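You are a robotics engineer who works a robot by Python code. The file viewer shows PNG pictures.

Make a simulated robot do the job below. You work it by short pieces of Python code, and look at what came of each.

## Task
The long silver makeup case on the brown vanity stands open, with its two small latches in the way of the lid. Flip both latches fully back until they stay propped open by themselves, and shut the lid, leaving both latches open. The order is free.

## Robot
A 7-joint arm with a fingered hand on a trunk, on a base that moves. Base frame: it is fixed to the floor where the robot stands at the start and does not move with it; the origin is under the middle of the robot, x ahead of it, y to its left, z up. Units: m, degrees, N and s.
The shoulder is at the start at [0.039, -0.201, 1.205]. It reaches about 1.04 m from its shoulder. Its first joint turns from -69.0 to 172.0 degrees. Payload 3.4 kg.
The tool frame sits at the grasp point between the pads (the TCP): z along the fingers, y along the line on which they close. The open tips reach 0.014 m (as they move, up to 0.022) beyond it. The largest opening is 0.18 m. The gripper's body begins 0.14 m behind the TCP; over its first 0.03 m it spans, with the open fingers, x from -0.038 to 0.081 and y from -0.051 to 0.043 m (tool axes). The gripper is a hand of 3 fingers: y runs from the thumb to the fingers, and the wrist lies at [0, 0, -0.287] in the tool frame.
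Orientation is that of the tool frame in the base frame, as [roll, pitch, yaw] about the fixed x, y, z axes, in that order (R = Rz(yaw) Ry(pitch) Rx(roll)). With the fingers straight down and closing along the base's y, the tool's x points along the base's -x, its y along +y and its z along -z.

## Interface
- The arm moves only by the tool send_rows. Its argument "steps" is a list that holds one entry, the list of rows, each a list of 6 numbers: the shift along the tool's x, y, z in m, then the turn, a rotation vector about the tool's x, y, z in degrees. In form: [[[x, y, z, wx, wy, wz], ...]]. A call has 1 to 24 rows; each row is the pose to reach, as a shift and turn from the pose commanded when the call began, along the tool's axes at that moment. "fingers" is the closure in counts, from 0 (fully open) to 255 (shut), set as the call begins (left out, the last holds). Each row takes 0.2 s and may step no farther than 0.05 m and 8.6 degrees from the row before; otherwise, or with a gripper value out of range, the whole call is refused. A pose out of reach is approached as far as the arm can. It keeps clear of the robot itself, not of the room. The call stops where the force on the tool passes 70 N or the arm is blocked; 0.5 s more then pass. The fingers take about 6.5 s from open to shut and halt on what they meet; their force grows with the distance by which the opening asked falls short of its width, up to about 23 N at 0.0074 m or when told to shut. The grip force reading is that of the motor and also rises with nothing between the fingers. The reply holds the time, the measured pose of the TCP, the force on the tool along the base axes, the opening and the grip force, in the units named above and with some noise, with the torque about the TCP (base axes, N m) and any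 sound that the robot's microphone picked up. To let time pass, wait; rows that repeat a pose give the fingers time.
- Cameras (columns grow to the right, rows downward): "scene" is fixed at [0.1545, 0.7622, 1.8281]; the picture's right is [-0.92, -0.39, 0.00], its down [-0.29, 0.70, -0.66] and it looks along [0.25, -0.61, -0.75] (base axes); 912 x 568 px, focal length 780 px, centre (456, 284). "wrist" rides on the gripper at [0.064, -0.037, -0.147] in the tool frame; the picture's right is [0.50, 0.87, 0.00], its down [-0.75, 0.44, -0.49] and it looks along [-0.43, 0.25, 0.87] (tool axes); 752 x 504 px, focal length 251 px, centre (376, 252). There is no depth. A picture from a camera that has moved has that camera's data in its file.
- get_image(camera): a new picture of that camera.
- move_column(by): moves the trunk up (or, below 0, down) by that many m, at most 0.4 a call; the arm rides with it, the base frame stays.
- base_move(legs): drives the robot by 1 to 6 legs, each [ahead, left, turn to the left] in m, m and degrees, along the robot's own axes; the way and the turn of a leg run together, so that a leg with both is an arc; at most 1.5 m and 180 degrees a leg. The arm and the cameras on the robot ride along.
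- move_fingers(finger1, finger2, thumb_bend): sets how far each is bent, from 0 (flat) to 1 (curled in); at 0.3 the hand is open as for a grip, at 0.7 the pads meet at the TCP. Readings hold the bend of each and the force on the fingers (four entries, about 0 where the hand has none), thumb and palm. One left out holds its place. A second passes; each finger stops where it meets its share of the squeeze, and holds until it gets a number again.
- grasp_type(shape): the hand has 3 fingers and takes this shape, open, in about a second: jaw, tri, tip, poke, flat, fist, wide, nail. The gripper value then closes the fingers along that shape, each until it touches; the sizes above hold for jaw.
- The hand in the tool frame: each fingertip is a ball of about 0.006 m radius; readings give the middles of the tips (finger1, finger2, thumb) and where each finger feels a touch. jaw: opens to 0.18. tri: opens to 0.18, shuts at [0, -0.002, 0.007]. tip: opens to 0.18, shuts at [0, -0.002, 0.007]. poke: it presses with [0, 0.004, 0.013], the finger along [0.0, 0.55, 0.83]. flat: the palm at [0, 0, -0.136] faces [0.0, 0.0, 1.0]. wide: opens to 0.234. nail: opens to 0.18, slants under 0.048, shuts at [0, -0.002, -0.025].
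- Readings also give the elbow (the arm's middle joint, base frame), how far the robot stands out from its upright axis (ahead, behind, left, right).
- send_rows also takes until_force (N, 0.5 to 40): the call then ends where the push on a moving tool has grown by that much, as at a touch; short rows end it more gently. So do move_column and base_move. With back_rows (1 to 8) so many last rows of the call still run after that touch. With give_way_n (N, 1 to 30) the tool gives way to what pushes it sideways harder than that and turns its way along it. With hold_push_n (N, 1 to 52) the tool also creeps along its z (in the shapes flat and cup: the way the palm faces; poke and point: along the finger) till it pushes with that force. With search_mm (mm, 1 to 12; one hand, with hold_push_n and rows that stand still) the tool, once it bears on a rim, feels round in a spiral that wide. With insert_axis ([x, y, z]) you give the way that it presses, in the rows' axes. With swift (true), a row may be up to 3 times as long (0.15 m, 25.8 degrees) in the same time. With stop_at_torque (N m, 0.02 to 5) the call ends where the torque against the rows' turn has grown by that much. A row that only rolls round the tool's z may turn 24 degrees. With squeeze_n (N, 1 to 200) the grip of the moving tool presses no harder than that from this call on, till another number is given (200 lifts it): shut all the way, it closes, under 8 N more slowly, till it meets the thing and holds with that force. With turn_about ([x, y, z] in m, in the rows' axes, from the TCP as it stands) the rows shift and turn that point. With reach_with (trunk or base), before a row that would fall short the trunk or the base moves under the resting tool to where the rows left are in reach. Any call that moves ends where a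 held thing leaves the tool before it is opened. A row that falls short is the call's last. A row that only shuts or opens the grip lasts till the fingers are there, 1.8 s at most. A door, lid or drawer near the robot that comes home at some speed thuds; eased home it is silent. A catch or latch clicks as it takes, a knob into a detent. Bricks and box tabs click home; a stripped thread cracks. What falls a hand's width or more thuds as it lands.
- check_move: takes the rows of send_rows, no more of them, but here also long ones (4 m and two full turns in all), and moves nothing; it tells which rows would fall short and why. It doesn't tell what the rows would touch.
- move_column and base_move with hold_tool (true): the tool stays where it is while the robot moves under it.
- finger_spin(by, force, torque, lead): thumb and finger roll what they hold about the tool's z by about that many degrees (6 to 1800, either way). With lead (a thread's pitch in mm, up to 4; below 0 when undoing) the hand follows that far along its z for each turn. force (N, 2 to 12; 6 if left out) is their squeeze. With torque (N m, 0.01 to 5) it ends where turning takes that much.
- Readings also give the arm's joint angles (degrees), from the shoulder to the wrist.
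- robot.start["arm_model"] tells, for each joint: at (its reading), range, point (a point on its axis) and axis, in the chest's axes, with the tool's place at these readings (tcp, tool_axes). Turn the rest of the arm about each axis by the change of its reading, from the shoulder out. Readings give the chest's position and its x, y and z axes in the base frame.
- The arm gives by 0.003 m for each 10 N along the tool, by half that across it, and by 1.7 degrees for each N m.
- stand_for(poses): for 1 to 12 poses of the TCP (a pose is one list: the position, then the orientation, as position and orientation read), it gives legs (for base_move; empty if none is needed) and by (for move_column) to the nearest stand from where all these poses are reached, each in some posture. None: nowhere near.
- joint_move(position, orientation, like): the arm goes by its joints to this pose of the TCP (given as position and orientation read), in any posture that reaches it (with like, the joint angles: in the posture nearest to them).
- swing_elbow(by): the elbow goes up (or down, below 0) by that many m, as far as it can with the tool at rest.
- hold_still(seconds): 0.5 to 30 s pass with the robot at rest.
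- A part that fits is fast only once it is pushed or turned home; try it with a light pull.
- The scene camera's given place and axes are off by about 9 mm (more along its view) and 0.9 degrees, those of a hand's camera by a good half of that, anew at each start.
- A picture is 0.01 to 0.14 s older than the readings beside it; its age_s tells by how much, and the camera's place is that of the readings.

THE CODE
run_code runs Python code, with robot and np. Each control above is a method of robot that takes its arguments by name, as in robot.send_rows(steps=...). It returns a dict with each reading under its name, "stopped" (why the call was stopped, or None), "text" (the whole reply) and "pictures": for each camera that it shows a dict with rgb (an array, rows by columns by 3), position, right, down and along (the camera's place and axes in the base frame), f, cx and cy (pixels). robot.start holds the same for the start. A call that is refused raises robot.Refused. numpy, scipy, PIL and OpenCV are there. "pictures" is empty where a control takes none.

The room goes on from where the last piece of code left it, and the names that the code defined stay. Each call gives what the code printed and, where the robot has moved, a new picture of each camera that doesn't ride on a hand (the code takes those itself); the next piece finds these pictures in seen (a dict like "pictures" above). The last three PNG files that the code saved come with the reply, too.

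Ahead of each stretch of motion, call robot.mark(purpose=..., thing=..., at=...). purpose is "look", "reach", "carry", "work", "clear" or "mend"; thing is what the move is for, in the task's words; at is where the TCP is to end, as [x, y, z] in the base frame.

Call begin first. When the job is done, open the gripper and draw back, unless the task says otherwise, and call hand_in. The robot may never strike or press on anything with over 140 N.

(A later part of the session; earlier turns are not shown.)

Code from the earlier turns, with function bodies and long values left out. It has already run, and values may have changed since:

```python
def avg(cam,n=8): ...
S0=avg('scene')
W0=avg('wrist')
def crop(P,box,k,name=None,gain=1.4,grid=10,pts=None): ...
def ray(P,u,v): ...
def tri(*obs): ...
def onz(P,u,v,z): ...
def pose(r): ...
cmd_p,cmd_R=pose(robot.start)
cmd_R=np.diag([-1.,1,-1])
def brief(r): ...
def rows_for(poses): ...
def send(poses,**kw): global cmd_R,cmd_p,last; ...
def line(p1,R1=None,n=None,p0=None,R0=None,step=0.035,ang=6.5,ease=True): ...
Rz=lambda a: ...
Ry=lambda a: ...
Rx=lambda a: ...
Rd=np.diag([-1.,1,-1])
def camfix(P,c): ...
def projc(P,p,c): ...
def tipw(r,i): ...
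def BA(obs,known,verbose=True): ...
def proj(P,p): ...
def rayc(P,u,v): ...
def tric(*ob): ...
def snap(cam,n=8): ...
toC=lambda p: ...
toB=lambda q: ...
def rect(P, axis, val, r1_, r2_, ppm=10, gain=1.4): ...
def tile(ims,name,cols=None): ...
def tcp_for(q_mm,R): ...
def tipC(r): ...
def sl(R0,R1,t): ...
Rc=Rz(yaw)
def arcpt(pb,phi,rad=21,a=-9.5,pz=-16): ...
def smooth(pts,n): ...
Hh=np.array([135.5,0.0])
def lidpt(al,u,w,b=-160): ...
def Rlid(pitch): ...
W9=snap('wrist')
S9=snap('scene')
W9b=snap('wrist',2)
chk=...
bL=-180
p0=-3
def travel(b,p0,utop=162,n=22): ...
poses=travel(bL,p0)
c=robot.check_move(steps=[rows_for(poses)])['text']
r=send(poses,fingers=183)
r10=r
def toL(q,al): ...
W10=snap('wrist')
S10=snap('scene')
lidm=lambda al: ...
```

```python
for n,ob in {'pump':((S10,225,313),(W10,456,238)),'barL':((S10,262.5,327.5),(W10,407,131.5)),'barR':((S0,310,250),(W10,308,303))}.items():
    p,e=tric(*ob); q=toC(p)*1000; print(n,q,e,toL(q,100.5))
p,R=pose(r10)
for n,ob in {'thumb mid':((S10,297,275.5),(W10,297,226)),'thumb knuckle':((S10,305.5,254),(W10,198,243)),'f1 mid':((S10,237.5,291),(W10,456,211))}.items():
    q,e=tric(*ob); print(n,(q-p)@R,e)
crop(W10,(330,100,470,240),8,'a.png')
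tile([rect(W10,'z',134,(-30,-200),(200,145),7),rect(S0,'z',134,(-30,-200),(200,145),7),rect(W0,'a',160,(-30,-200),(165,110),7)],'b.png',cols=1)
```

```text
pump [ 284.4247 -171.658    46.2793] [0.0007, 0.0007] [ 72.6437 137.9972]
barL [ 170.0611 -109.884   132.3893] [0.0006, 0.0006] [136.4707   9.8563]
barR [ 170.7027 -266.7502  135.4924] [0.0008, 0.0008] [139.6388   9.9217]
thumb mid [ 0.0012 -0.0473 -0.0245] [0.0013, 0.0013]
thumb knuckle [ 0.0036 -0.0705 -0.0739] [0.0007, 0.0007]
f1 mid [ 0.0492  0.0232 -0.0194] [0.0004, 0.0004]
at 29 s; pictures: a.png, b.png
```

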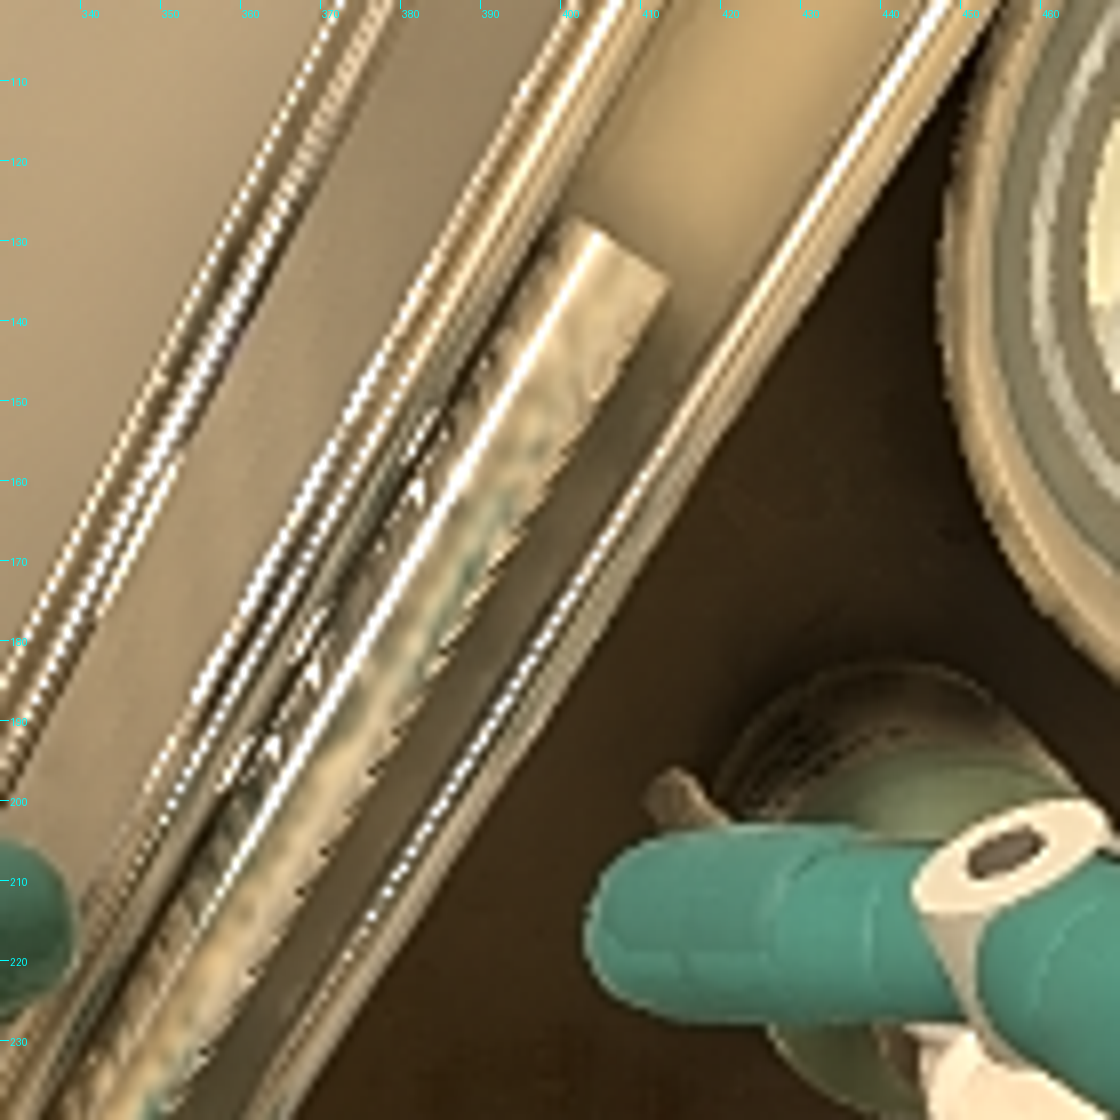

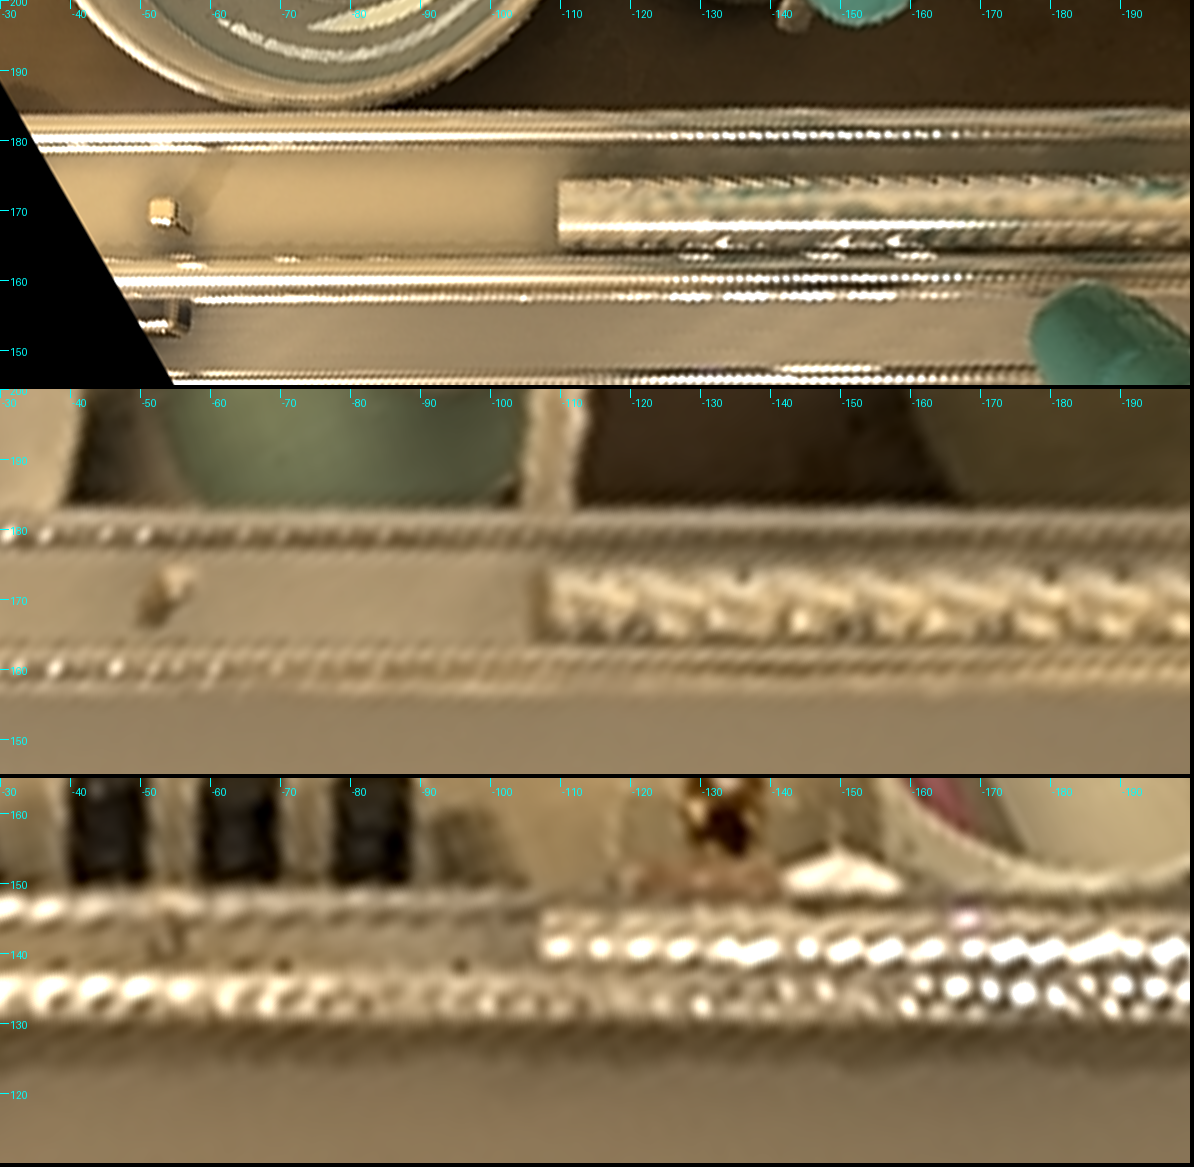

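```python
TH=np.array([0,-0.031,0.0066])
def thumb_pose(q_mm,pitch):
    R=Rlid(pitch); return (toB(np.array(q_mm)/1000)-R@TH,R)
def swing(al):
    s=(100.5-al)/(100.5-7)
    return thumb_pose(lidpt(al,119+6*s,-10,bL),-3+63*s)
poses=[thumb_pose(lidpt(100.5,u,w,bL),-3) for u,w in((144,-9),(135,-10),(127,-10),(121,-10))]+[swing(al) for al in(99,96,93,90,87,84)]
robot.mark(purpose='work',thing='lid of the makeup case',at=list(map(float,swing(7)[0])))
r=send(poses,until_force=4); brief(r); r11=r
W11=snap('wrist'); S11=snap('scene')
body=[toB(np.array([a,b,0])/1000) for a in(0,135) for b in range(0,-340,-48)]
crop(W11,(0,0,752,504),2,'a.png',grid=50,pts=lidm(86.5))
crop(S11,(190,180,470,510),4,'b.png',pts=lidm(86.5)+body)
```

```text
{'stopped': None, 'time': 31.9, 'position': [0.6315, 0.1505, 0.9583], 'orientation': [172.0, -0.2, 93.7], 'force': [1.4, 0.0, 0.3], 'torque': [0.0, 0.0, 0.0], 'grip_width': 0.0511, 'bend': [0.59, 0.59, 0.59], 'finger forces': [0.5, 0.3, 0.0, 0.0, 0.1, 0.1], 'fingertips': [[0.0281, 0.016, 0.0072], [-0.0286, 0.0158, 0.0079], [0.0004, -0.0312, 0.0064]], 'joint angles': [99.7, 1.8, -93.2, 80.8, 88.7, -85.7, 75.5]}
extra {'touch': [[0.0284, 0.0107, 0.0077], None, None], "joints allow a turn about the tool's z of": [100.0, -240.0]}
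at 32 s; pictures: scene, a.png, b.png
```

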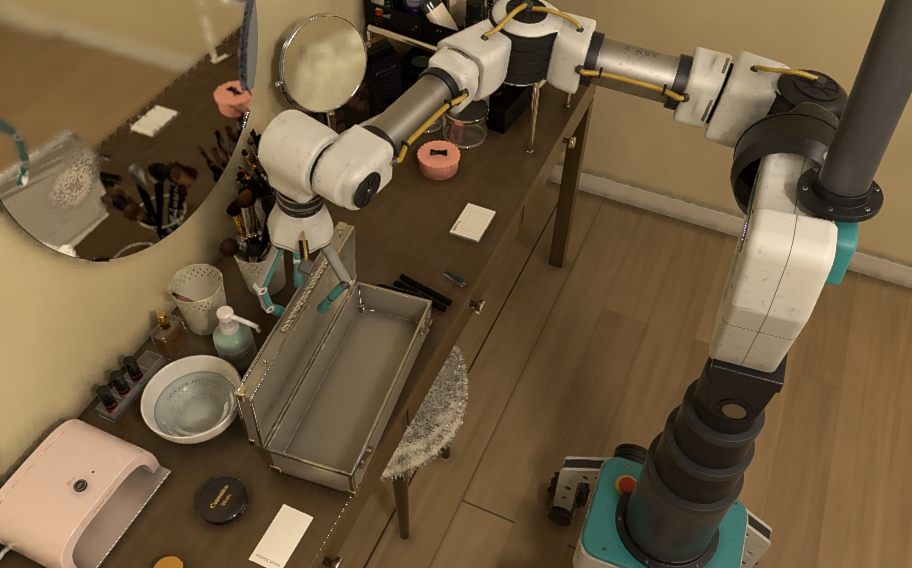

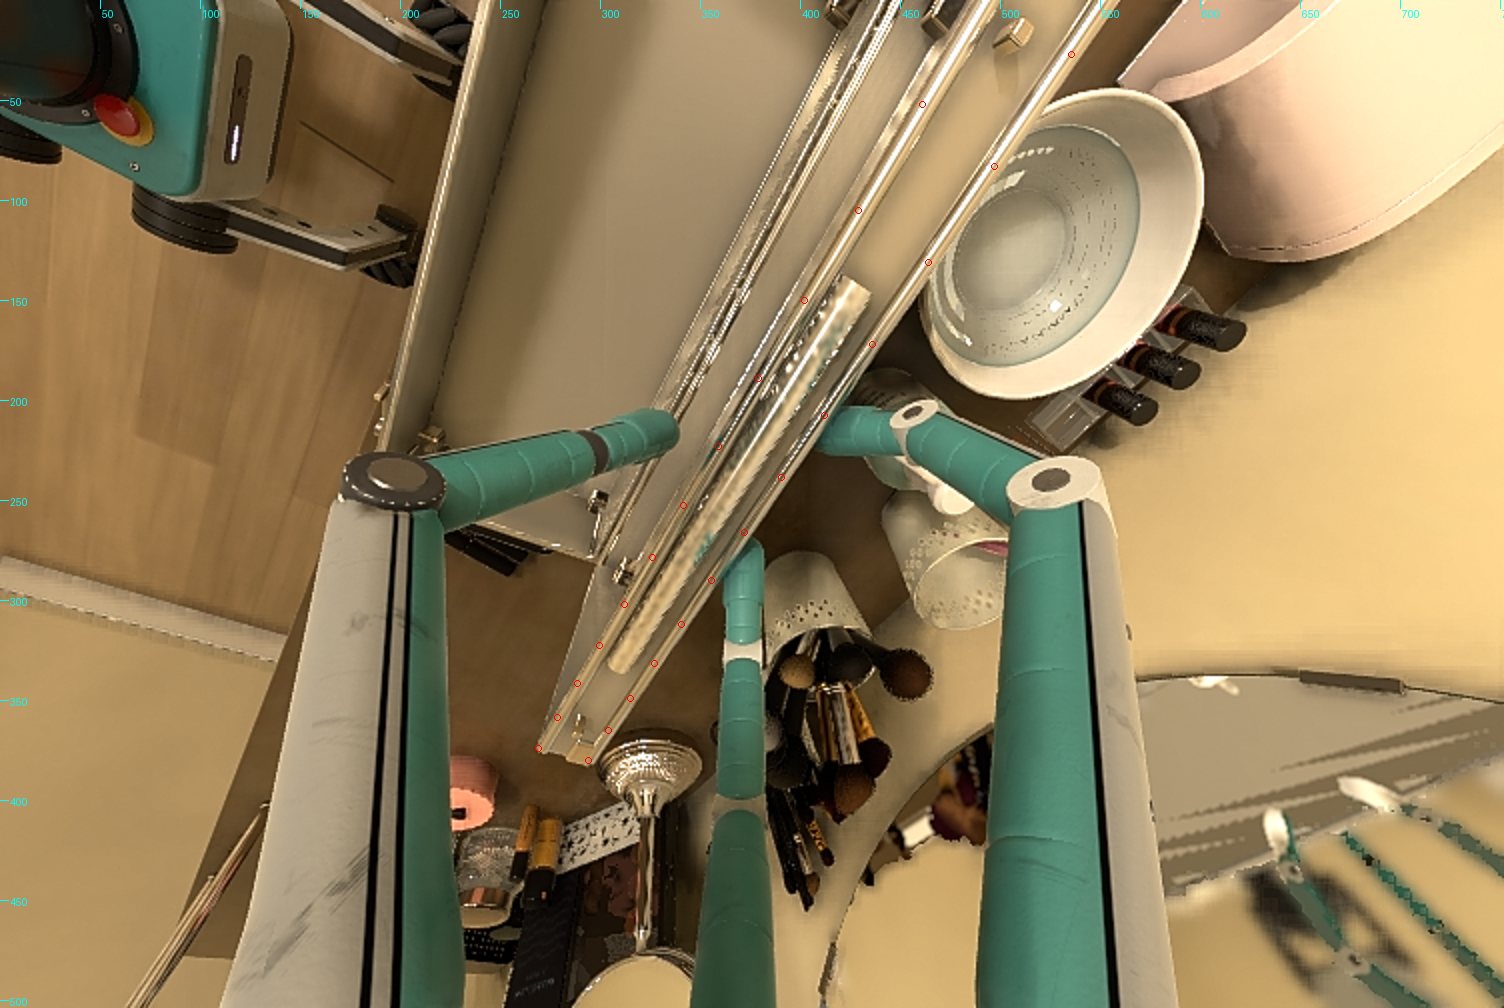

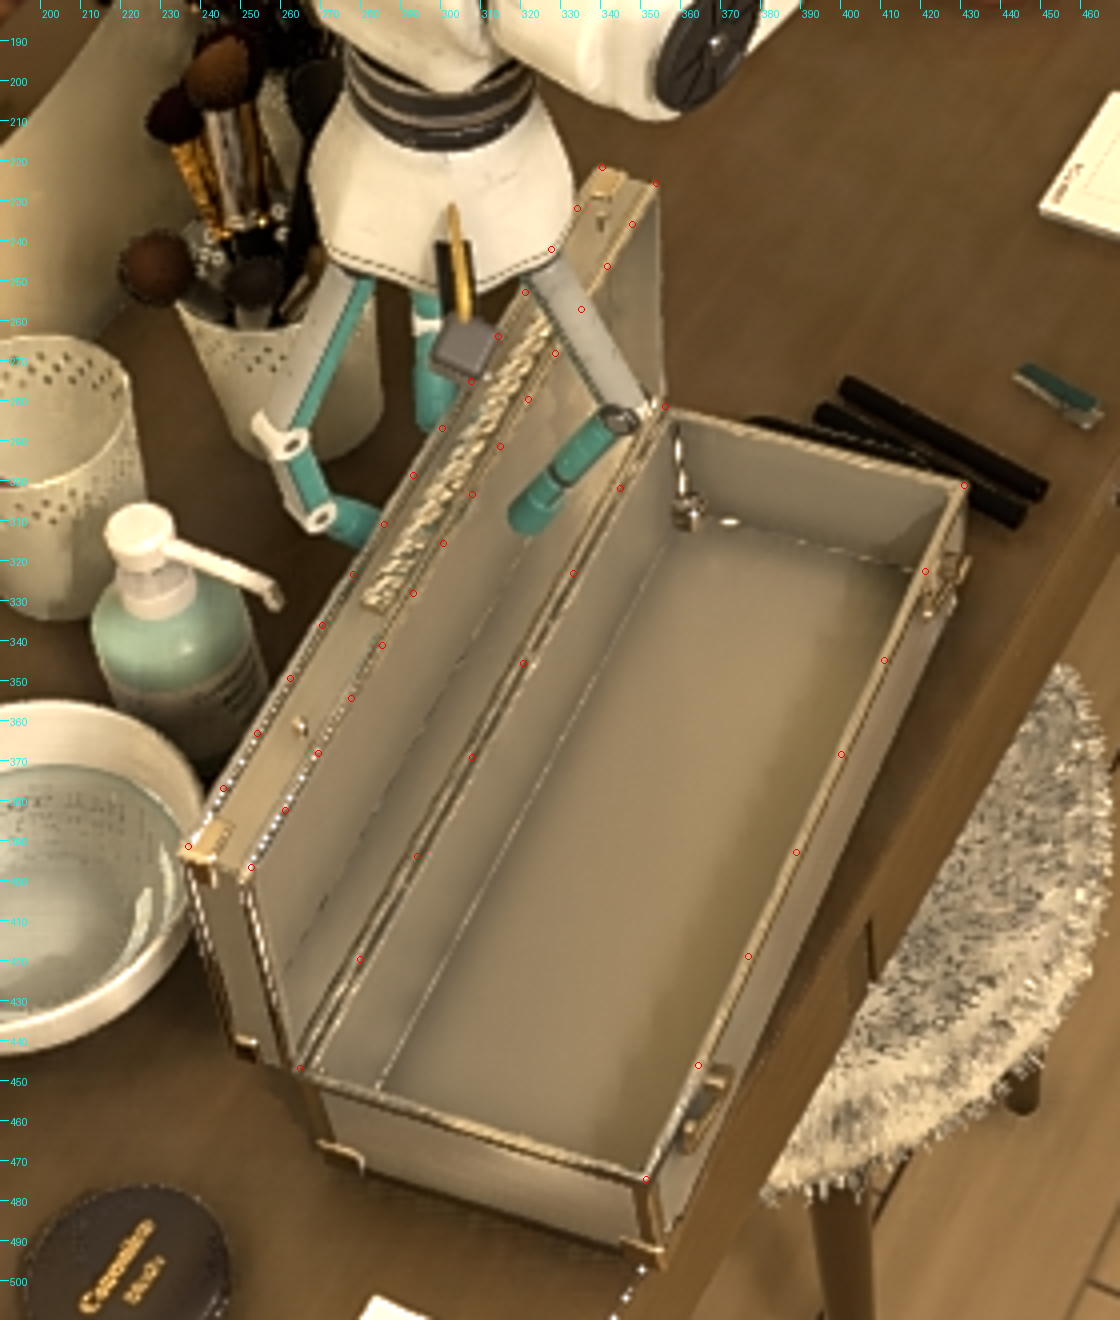

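```python
n=20; t=np.arange(1,n+1)/n; t=0.45*t+0.55*(3*t*t-2*t**3)
poses=[swing(84+(11-84)*s) for s in t]
c=robot.check_move(steps=[rows_for(poses)])['text']; print(c); assert c.startswith('every')
r=send(poses); brief(r); r12=r; print([(toC(tipw(r,i))*1000).round(1) for i in range(3)], lidpt(11,124.7,-10))
W12=snap('wrist'); S12=snap('scene')
crop(W12,(0,0,752,504),2,'a.png',grid=50,pts=body[:8])
crop(S12,(230,240,510,510),4,'b.png',pts=lidm(11)+body)
```

```text
every row is in reach
fingertips at the last pose, as now bent (base frame): [[0.525, 0.172, 0.88], [0.529, 0.116, 0.88], [0.502, 0.143, 0.841]]
{'stopped': None, 'time': 36.4, 'position': [0.513, 0.1437, 0.8705], 'orientation': [122.7, -0.2, 94.0], 'force': [0.1, -0.7, -1.9], 'torque': [-0.02, 0.0, -0.01], 'grip_width': 0.0514, 'bend': [0.59, 0.59, 0.58], 'finger forces': [0.1, 0.0, 0.0, 0.0, 1.7, 0.1], 'fingertips': [[0.0276, 0.0151, 0.0075], [-0.0281, 0.0153, 0.007], [-0.0007, -0.0322, 0.0068]], 'joint angles': [91.7, -0.8, -127.2, 123.0, 22.6, -100.2, 135.0]}
extra {'touch': [None, None, [-0.0002, -0.0323, -0.0055]], "joints allow a turn about the tool's z of": [120.0, -340.0]}
[array([  39.2, -150.3,   52.1]), array([  39.2, -206. ,   52.3]), array([  13.2, -178.6,   12.6])] [  11.183  -160.       13.9776]
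at 36 s; pictures: scene, a.png, b.png
```

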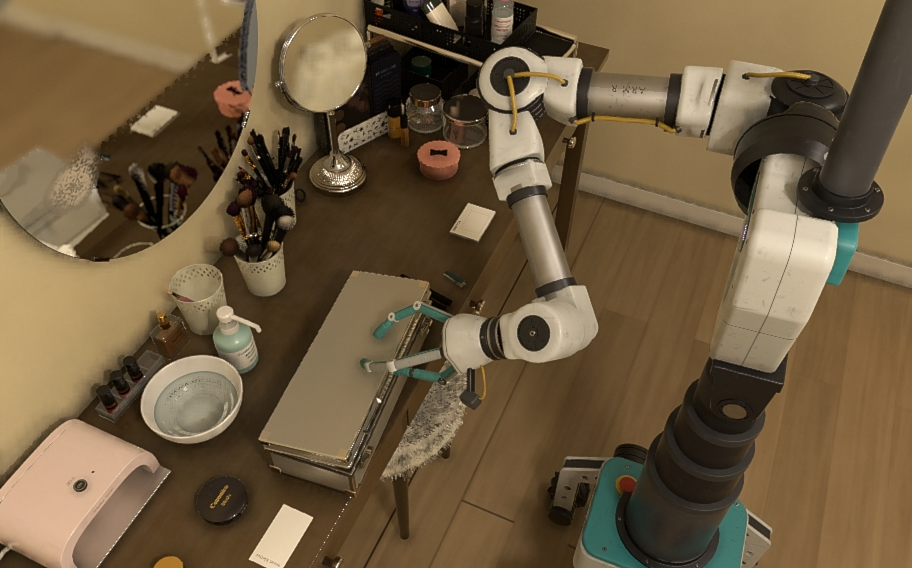

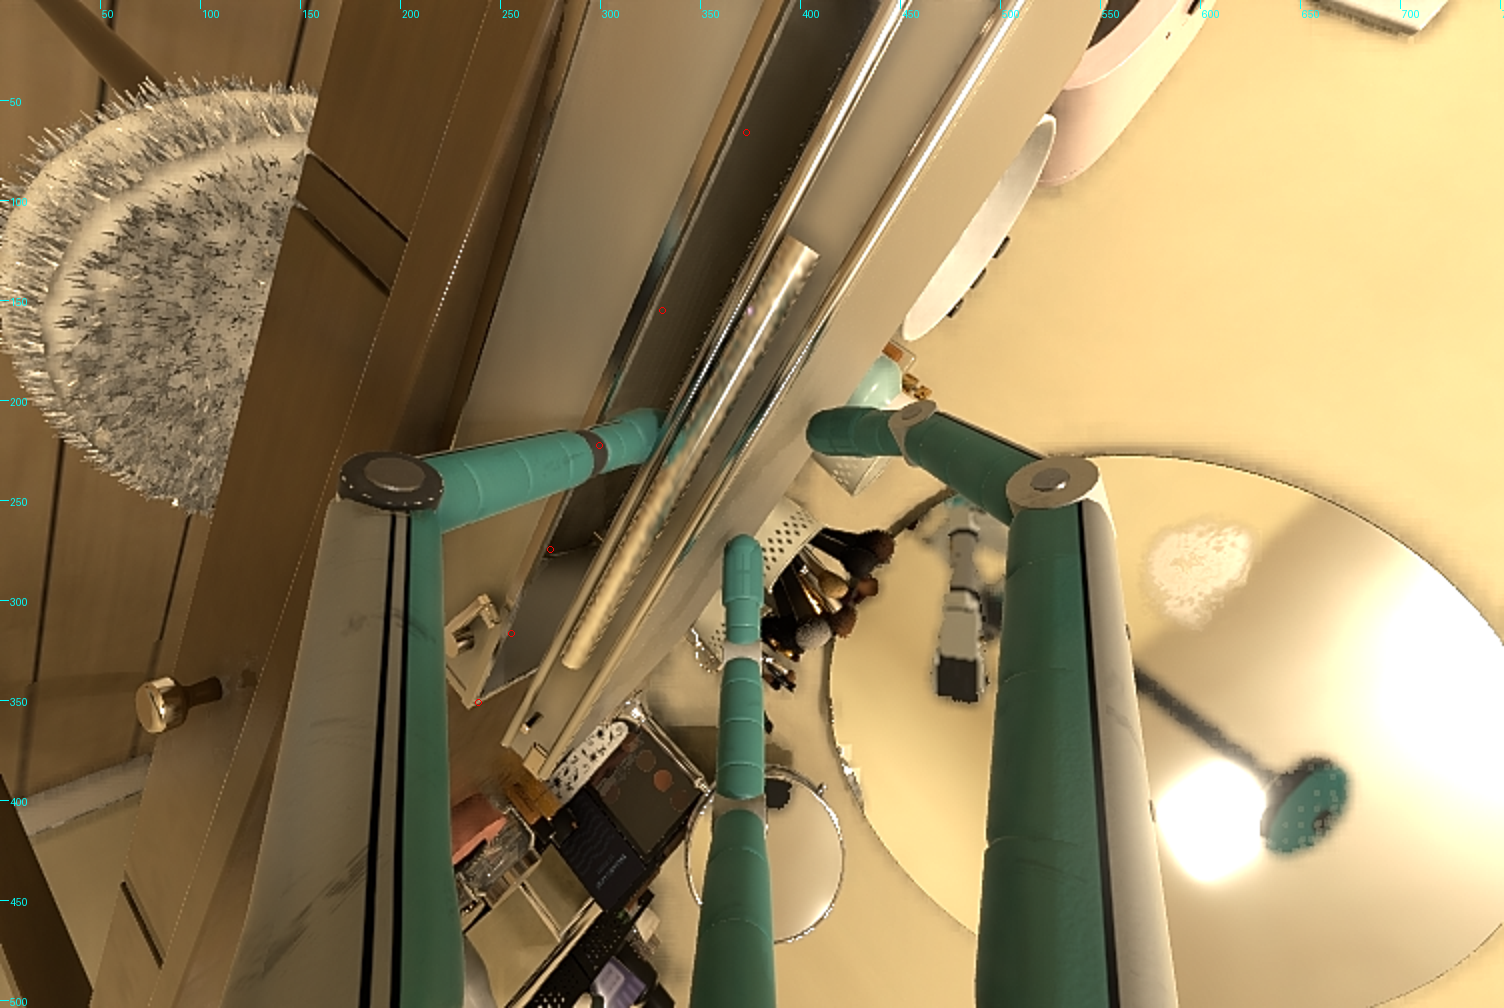

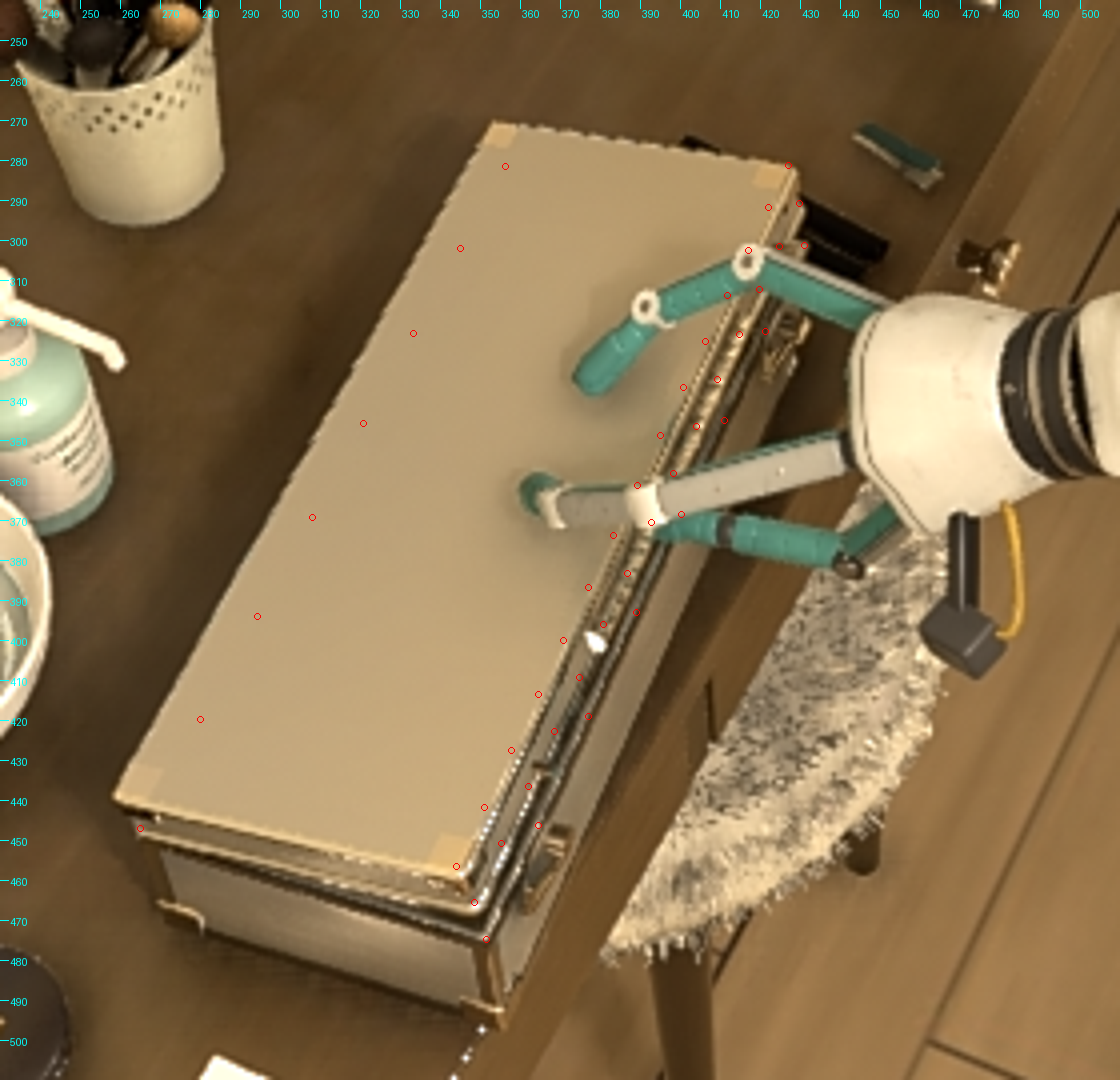

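```python
tile([rect(W12,'a',-2,(-100,-345),(60,-80),5)],'a.png')
tile([crop(S12,(350,310,430,400),10,pts=[tipw(r12,i) for i in range(3)]),crop(W12,(280,170,370,260),10,pts=[tipw(r12,i) for i in range(3)])],'b.png')
```

```text
at 36 s; pictures: a.png, b.png
```

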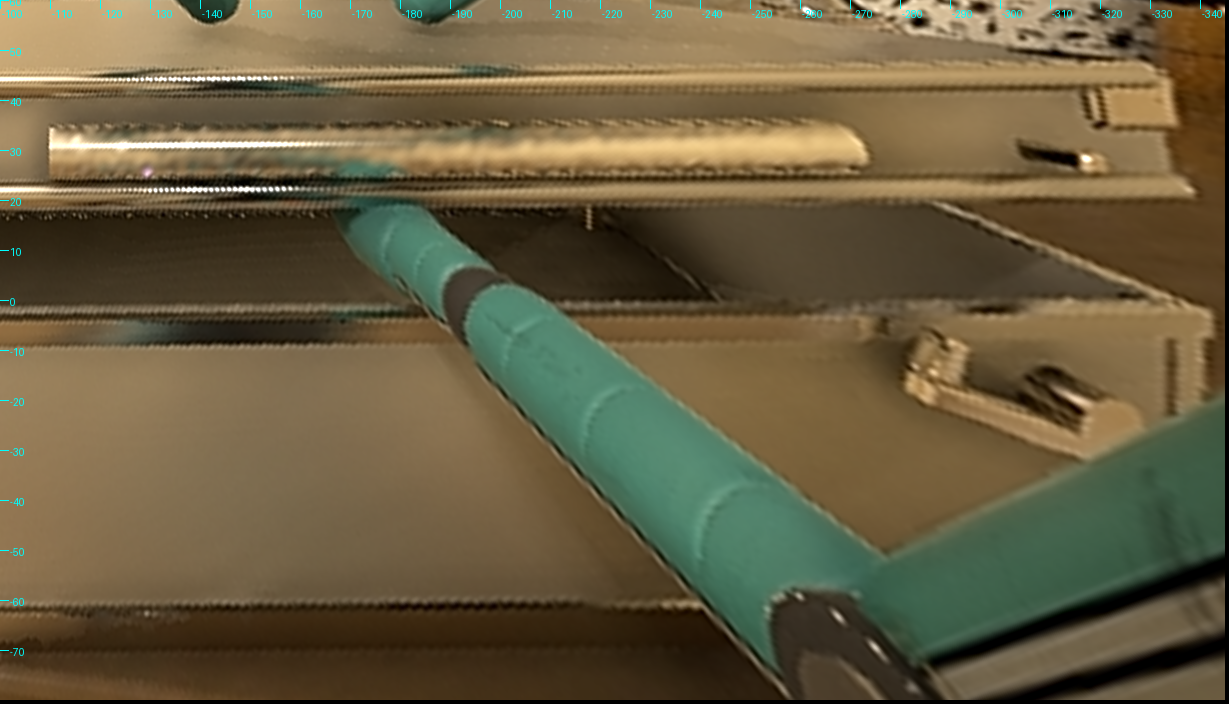

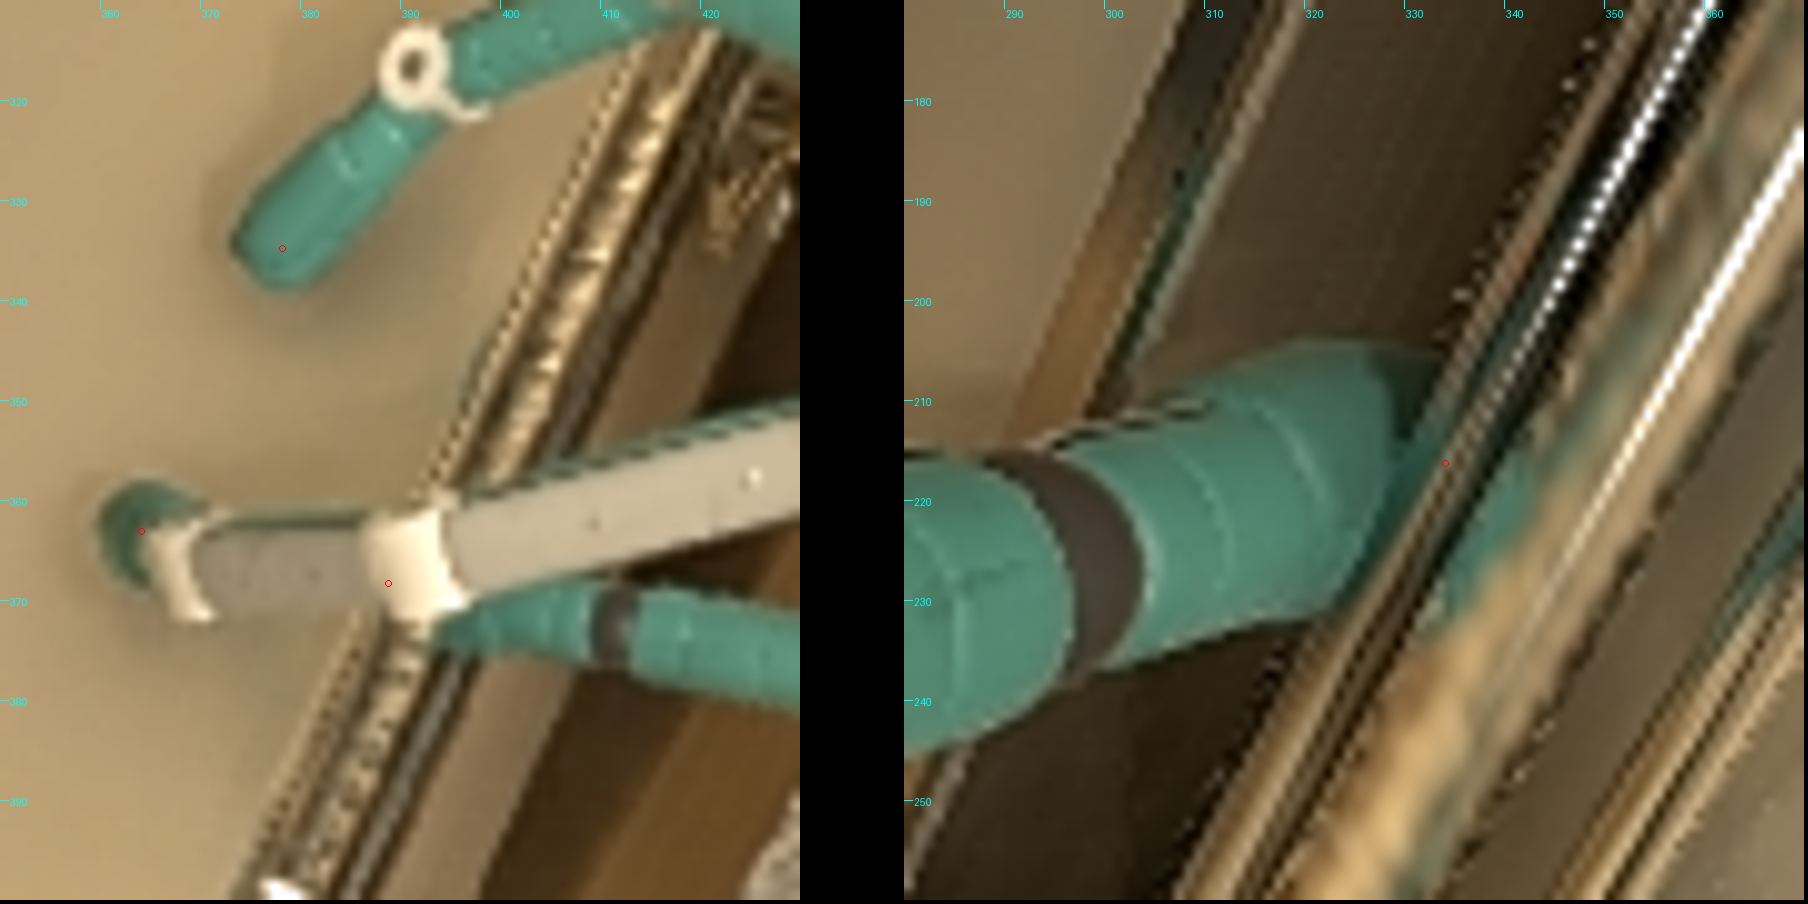

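```python
way=[(8,11.3),(4,9.3),(0.5,8.2),(-2,7.4),(-4,6.5),(-5.5,5.4),(-6.8,4),(-7.8,2.4),(-8.6,0.6),(-9.3,-1.2),(-10.1,-2.6),(-11.2,-3.6),(-12.6,-4.2),(-14.5,-4.5)]
poses=[thumb_pose((a,bL,z),57.3) for a,z in way]
robot.mark(purpose='work',thing='lid of the makeup case',at=list(map(float,poses[-1][0])))
r=send(poses,until_force=6); brief(r); r13=r; print([(toC(tipw(r,i))*1000).round(1) for i in range(3)])
print([l for l in r['text'].split('\n') if 'sound' in l.lower() or 'hear' in l.lower()])
W13=snap('wrist'); S13=snap('scene')
tile([rect(W13,'a',-2,(-100,-345),(60,-80),5)],'a.png')
crop(S13,(230,240,510,510),4,'b.png',pts=lidm(0))
```

```text
{'stopped': None, 'time': 40.2, 'position': [0.4864, 0.1411, 0.8535], 'orientation': [122.8, -0.2, 94.0], 'force': [-0.7, 0.6, 0.1], 'torque': [-0.01, -0.01, 0.02], 'grip_width': 0.0503, 'bend': [0.59, 0.59, 0.59], 'finger forces': [0.0, 0.1, 0.0, 0.1, 0.0, 0.1], 'fingertips': [[0.0276, 0.0151, 0.0075], [-0.0281, 0.0153, 0.007], [-0.0007, -0.0322, 0.0068]], 'joint angles': [88.8, -2.3, -129.1, 123.9, 21.0, -103.5, 137.2]}
extra {"joints allow a turn about the tool's z of": [120.0, -340.0], 'heard': 'thud'}
[array([  12.5, -151.2,   35.1]), array([  12.5, -206.9,   35.3]), array([ -13.6, -179.5,   -4.4])]
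['heard: thud']
at 40 s; pictures: scene, a.png, b.png
```

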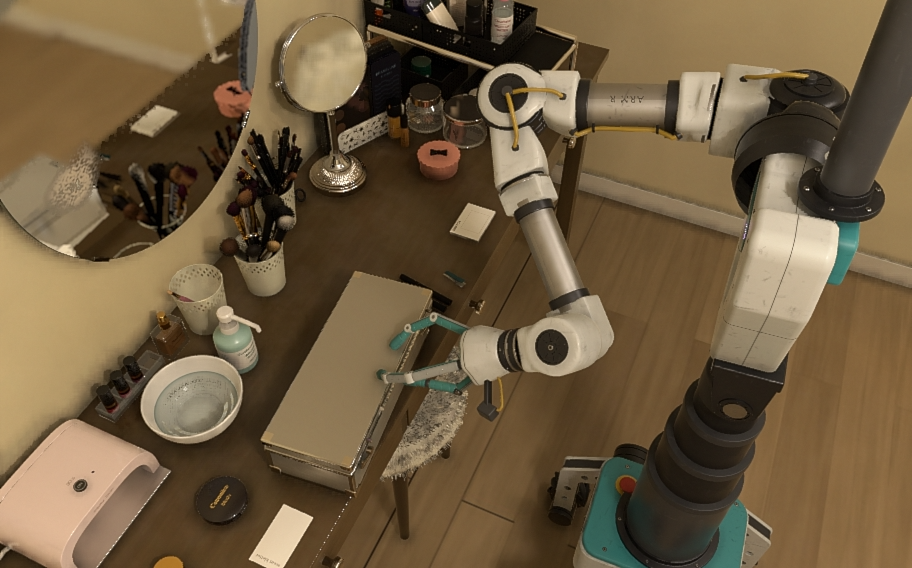

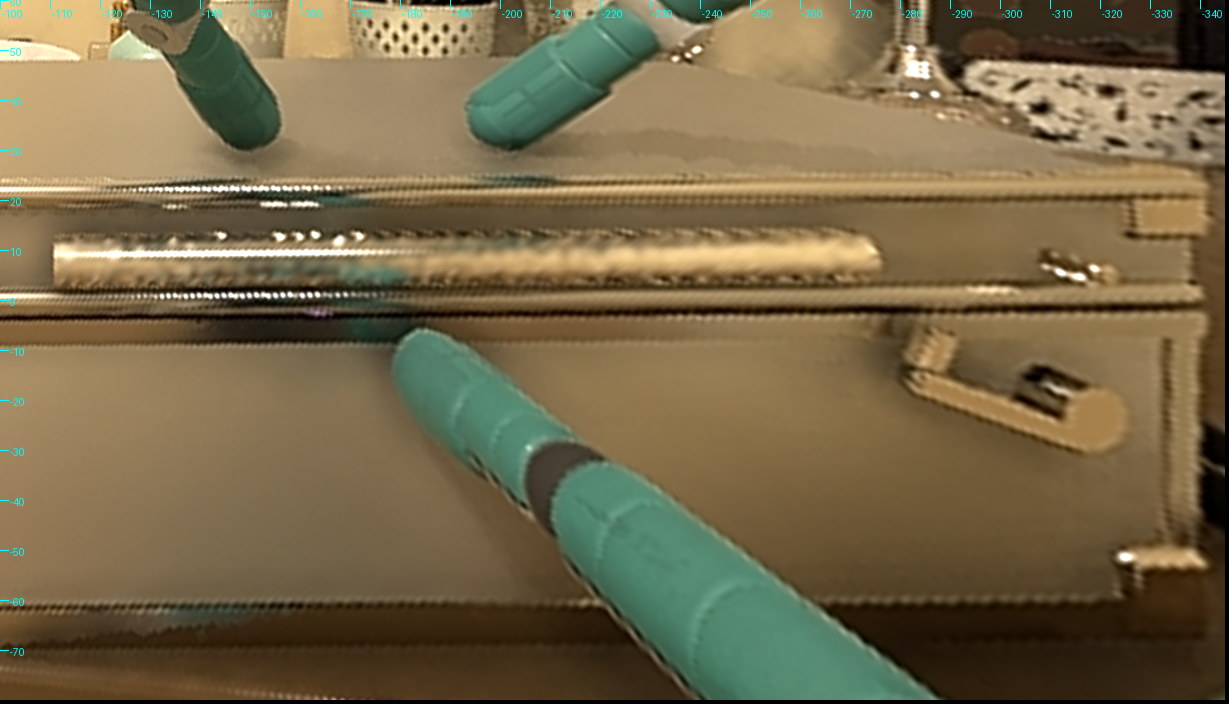

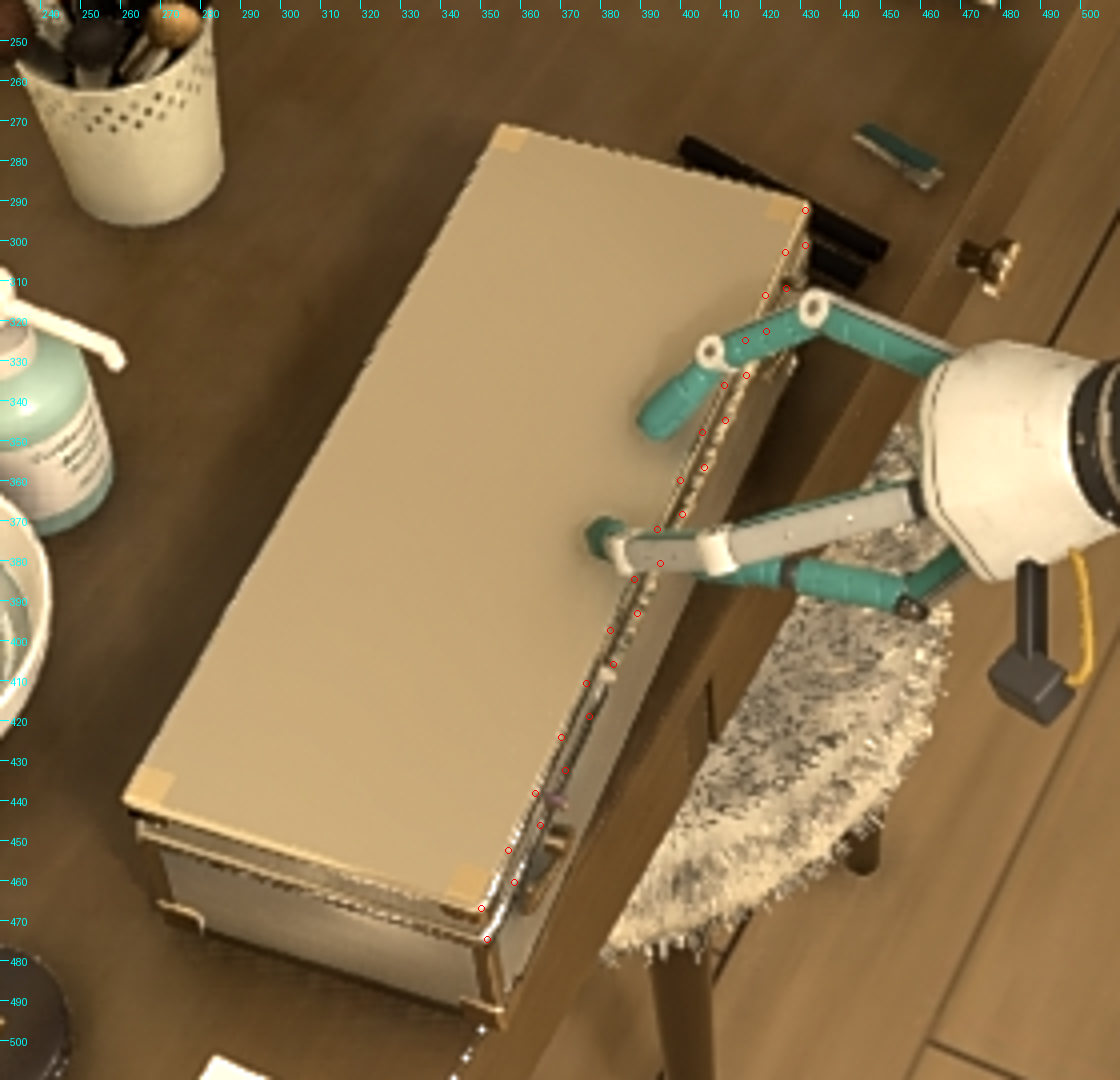

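```python
poses=line(toB(np.array([-70,bL,150])/1000),Rlid(40),n=14)
c=robot.check_move(steps=[rows_for(poses)])['text']; print(c); assert c.startswith('every')
robot.mark(purpose='clear',thing='makeup case',at=list(map(float,poses[-1][0])))
r=send(poses,fingers=0); brief(r); r14=r
W14=snap('wrist'); S14=snap('scene')
tile([rect(W14,'a',-5,(15,-350),(45,-80),4)],'a.png')
tile([crop(S0,(130,200,510,568),2,grid=0),crop(S14,(130,200,510,568),2,grid=0)],'b.png')
tile([crop(S11,(345,435,385,480),10),crop(S14,(345,435,385,480),10),crop(S11,(405,300,445,345),10),crop(S14,(405,300,445,345),10)],'c.png')
```

```text
every row is in reach
fingertips at the last pose, as now bent (base frame): [[0.435, 0.165, 0.981], [0.438, 0.11, 0.981], [0.4, 0.136, 0.951]]
{'stopped': None, 'time': 43.6, 'position': [0.4204, 0.1357, 0.9765], 'orientation': [139.8, -0.2, 93.6], 'force': [-0.1, 1.3, 0.6], 'torque': [-0.01, -0.02, 0.0], 'grip_width': 0.1792, 'bend': [0.3, 0.3, 0.3], 'finger forces': [0.0, 0.0, 0.1, 0.0, 0.0, 0.1], 'fingertips': [[0.084, 0.0475, 0.0069], [-0.0841, 0.0477, 0.0067], [0.0, -0.0964, 0.007]], 'joint angles': [105.8, 1.8, -104.1, 138.5, 58.6, -99.9, 134.2]}
extra {"joints allow a turn about the tool's z of": [50.0, -330.0]}
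at 44 s; pictures: scene, a.png, b.png, c.png
```

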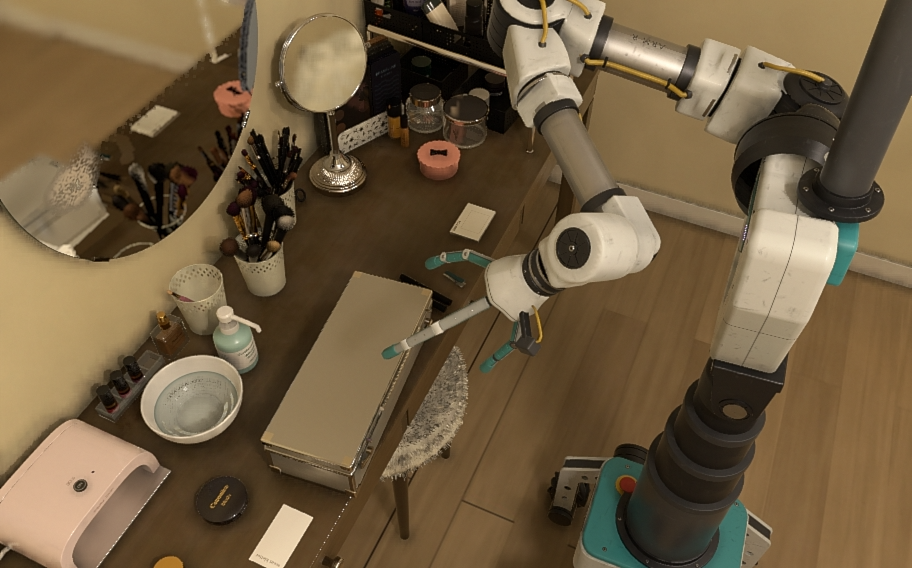

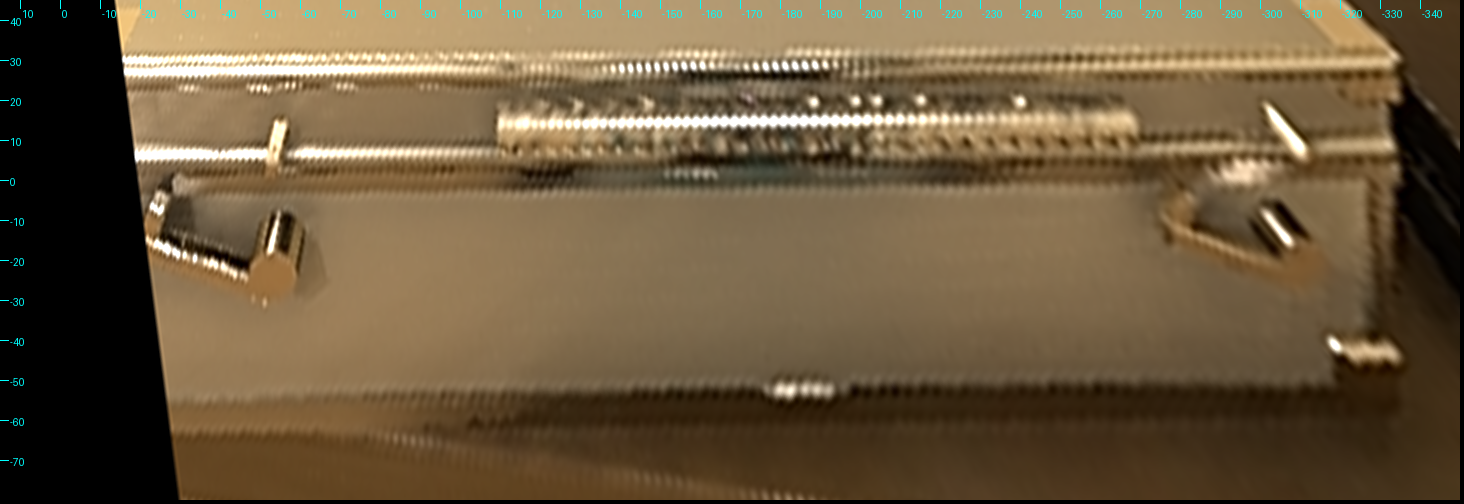

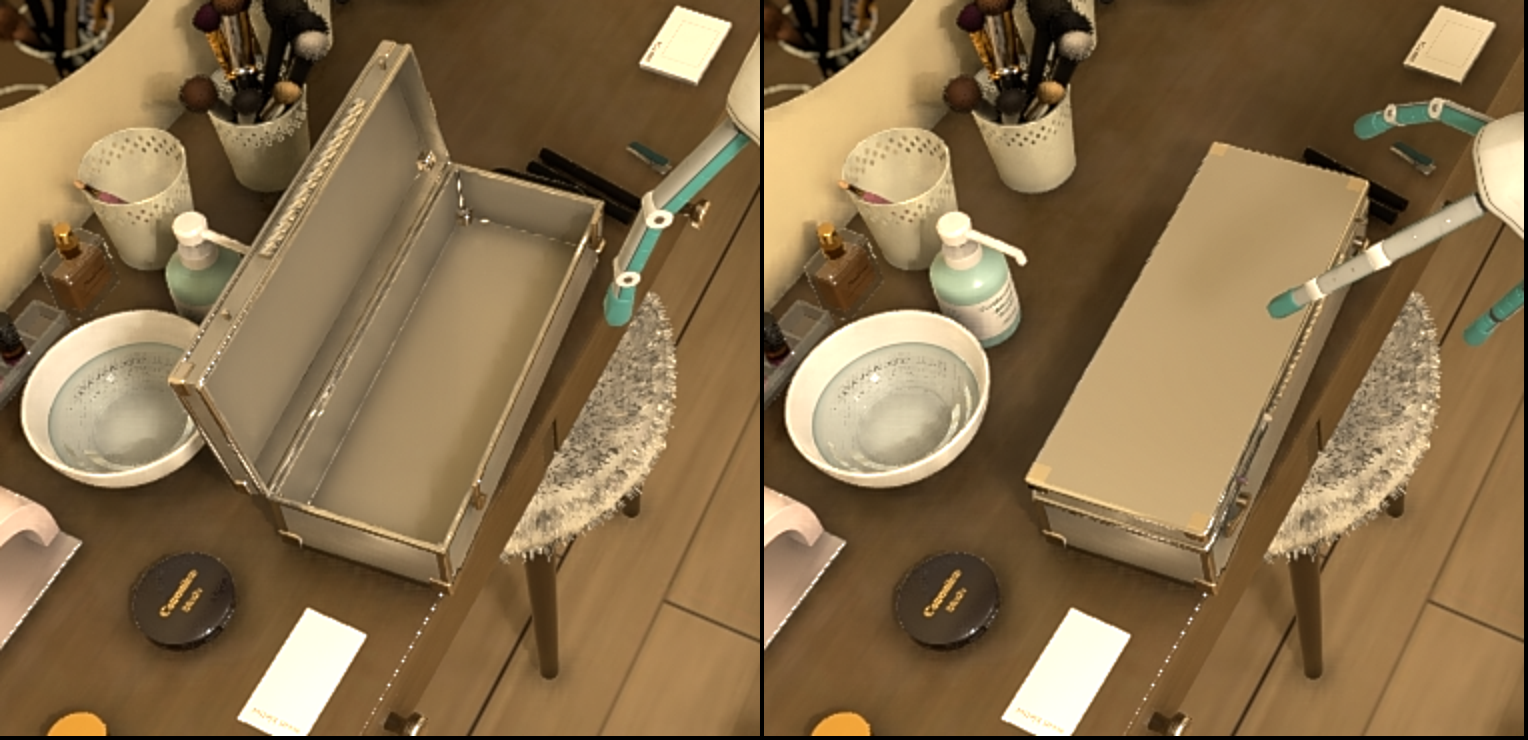

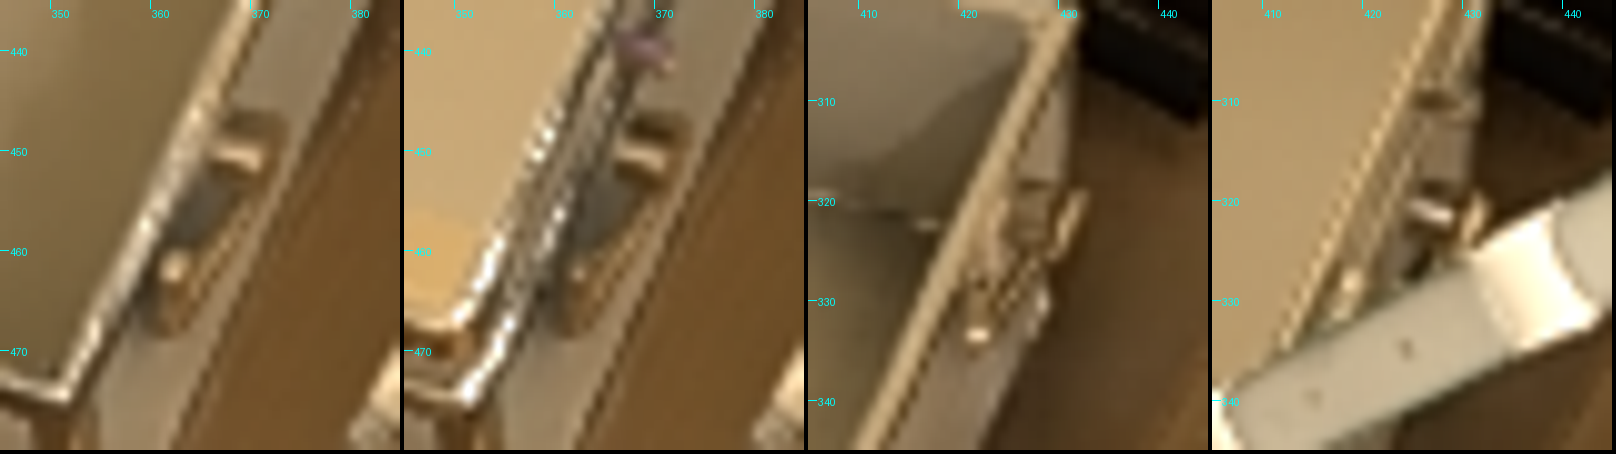

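Request:
hand_in()

```text
Handed in.
```

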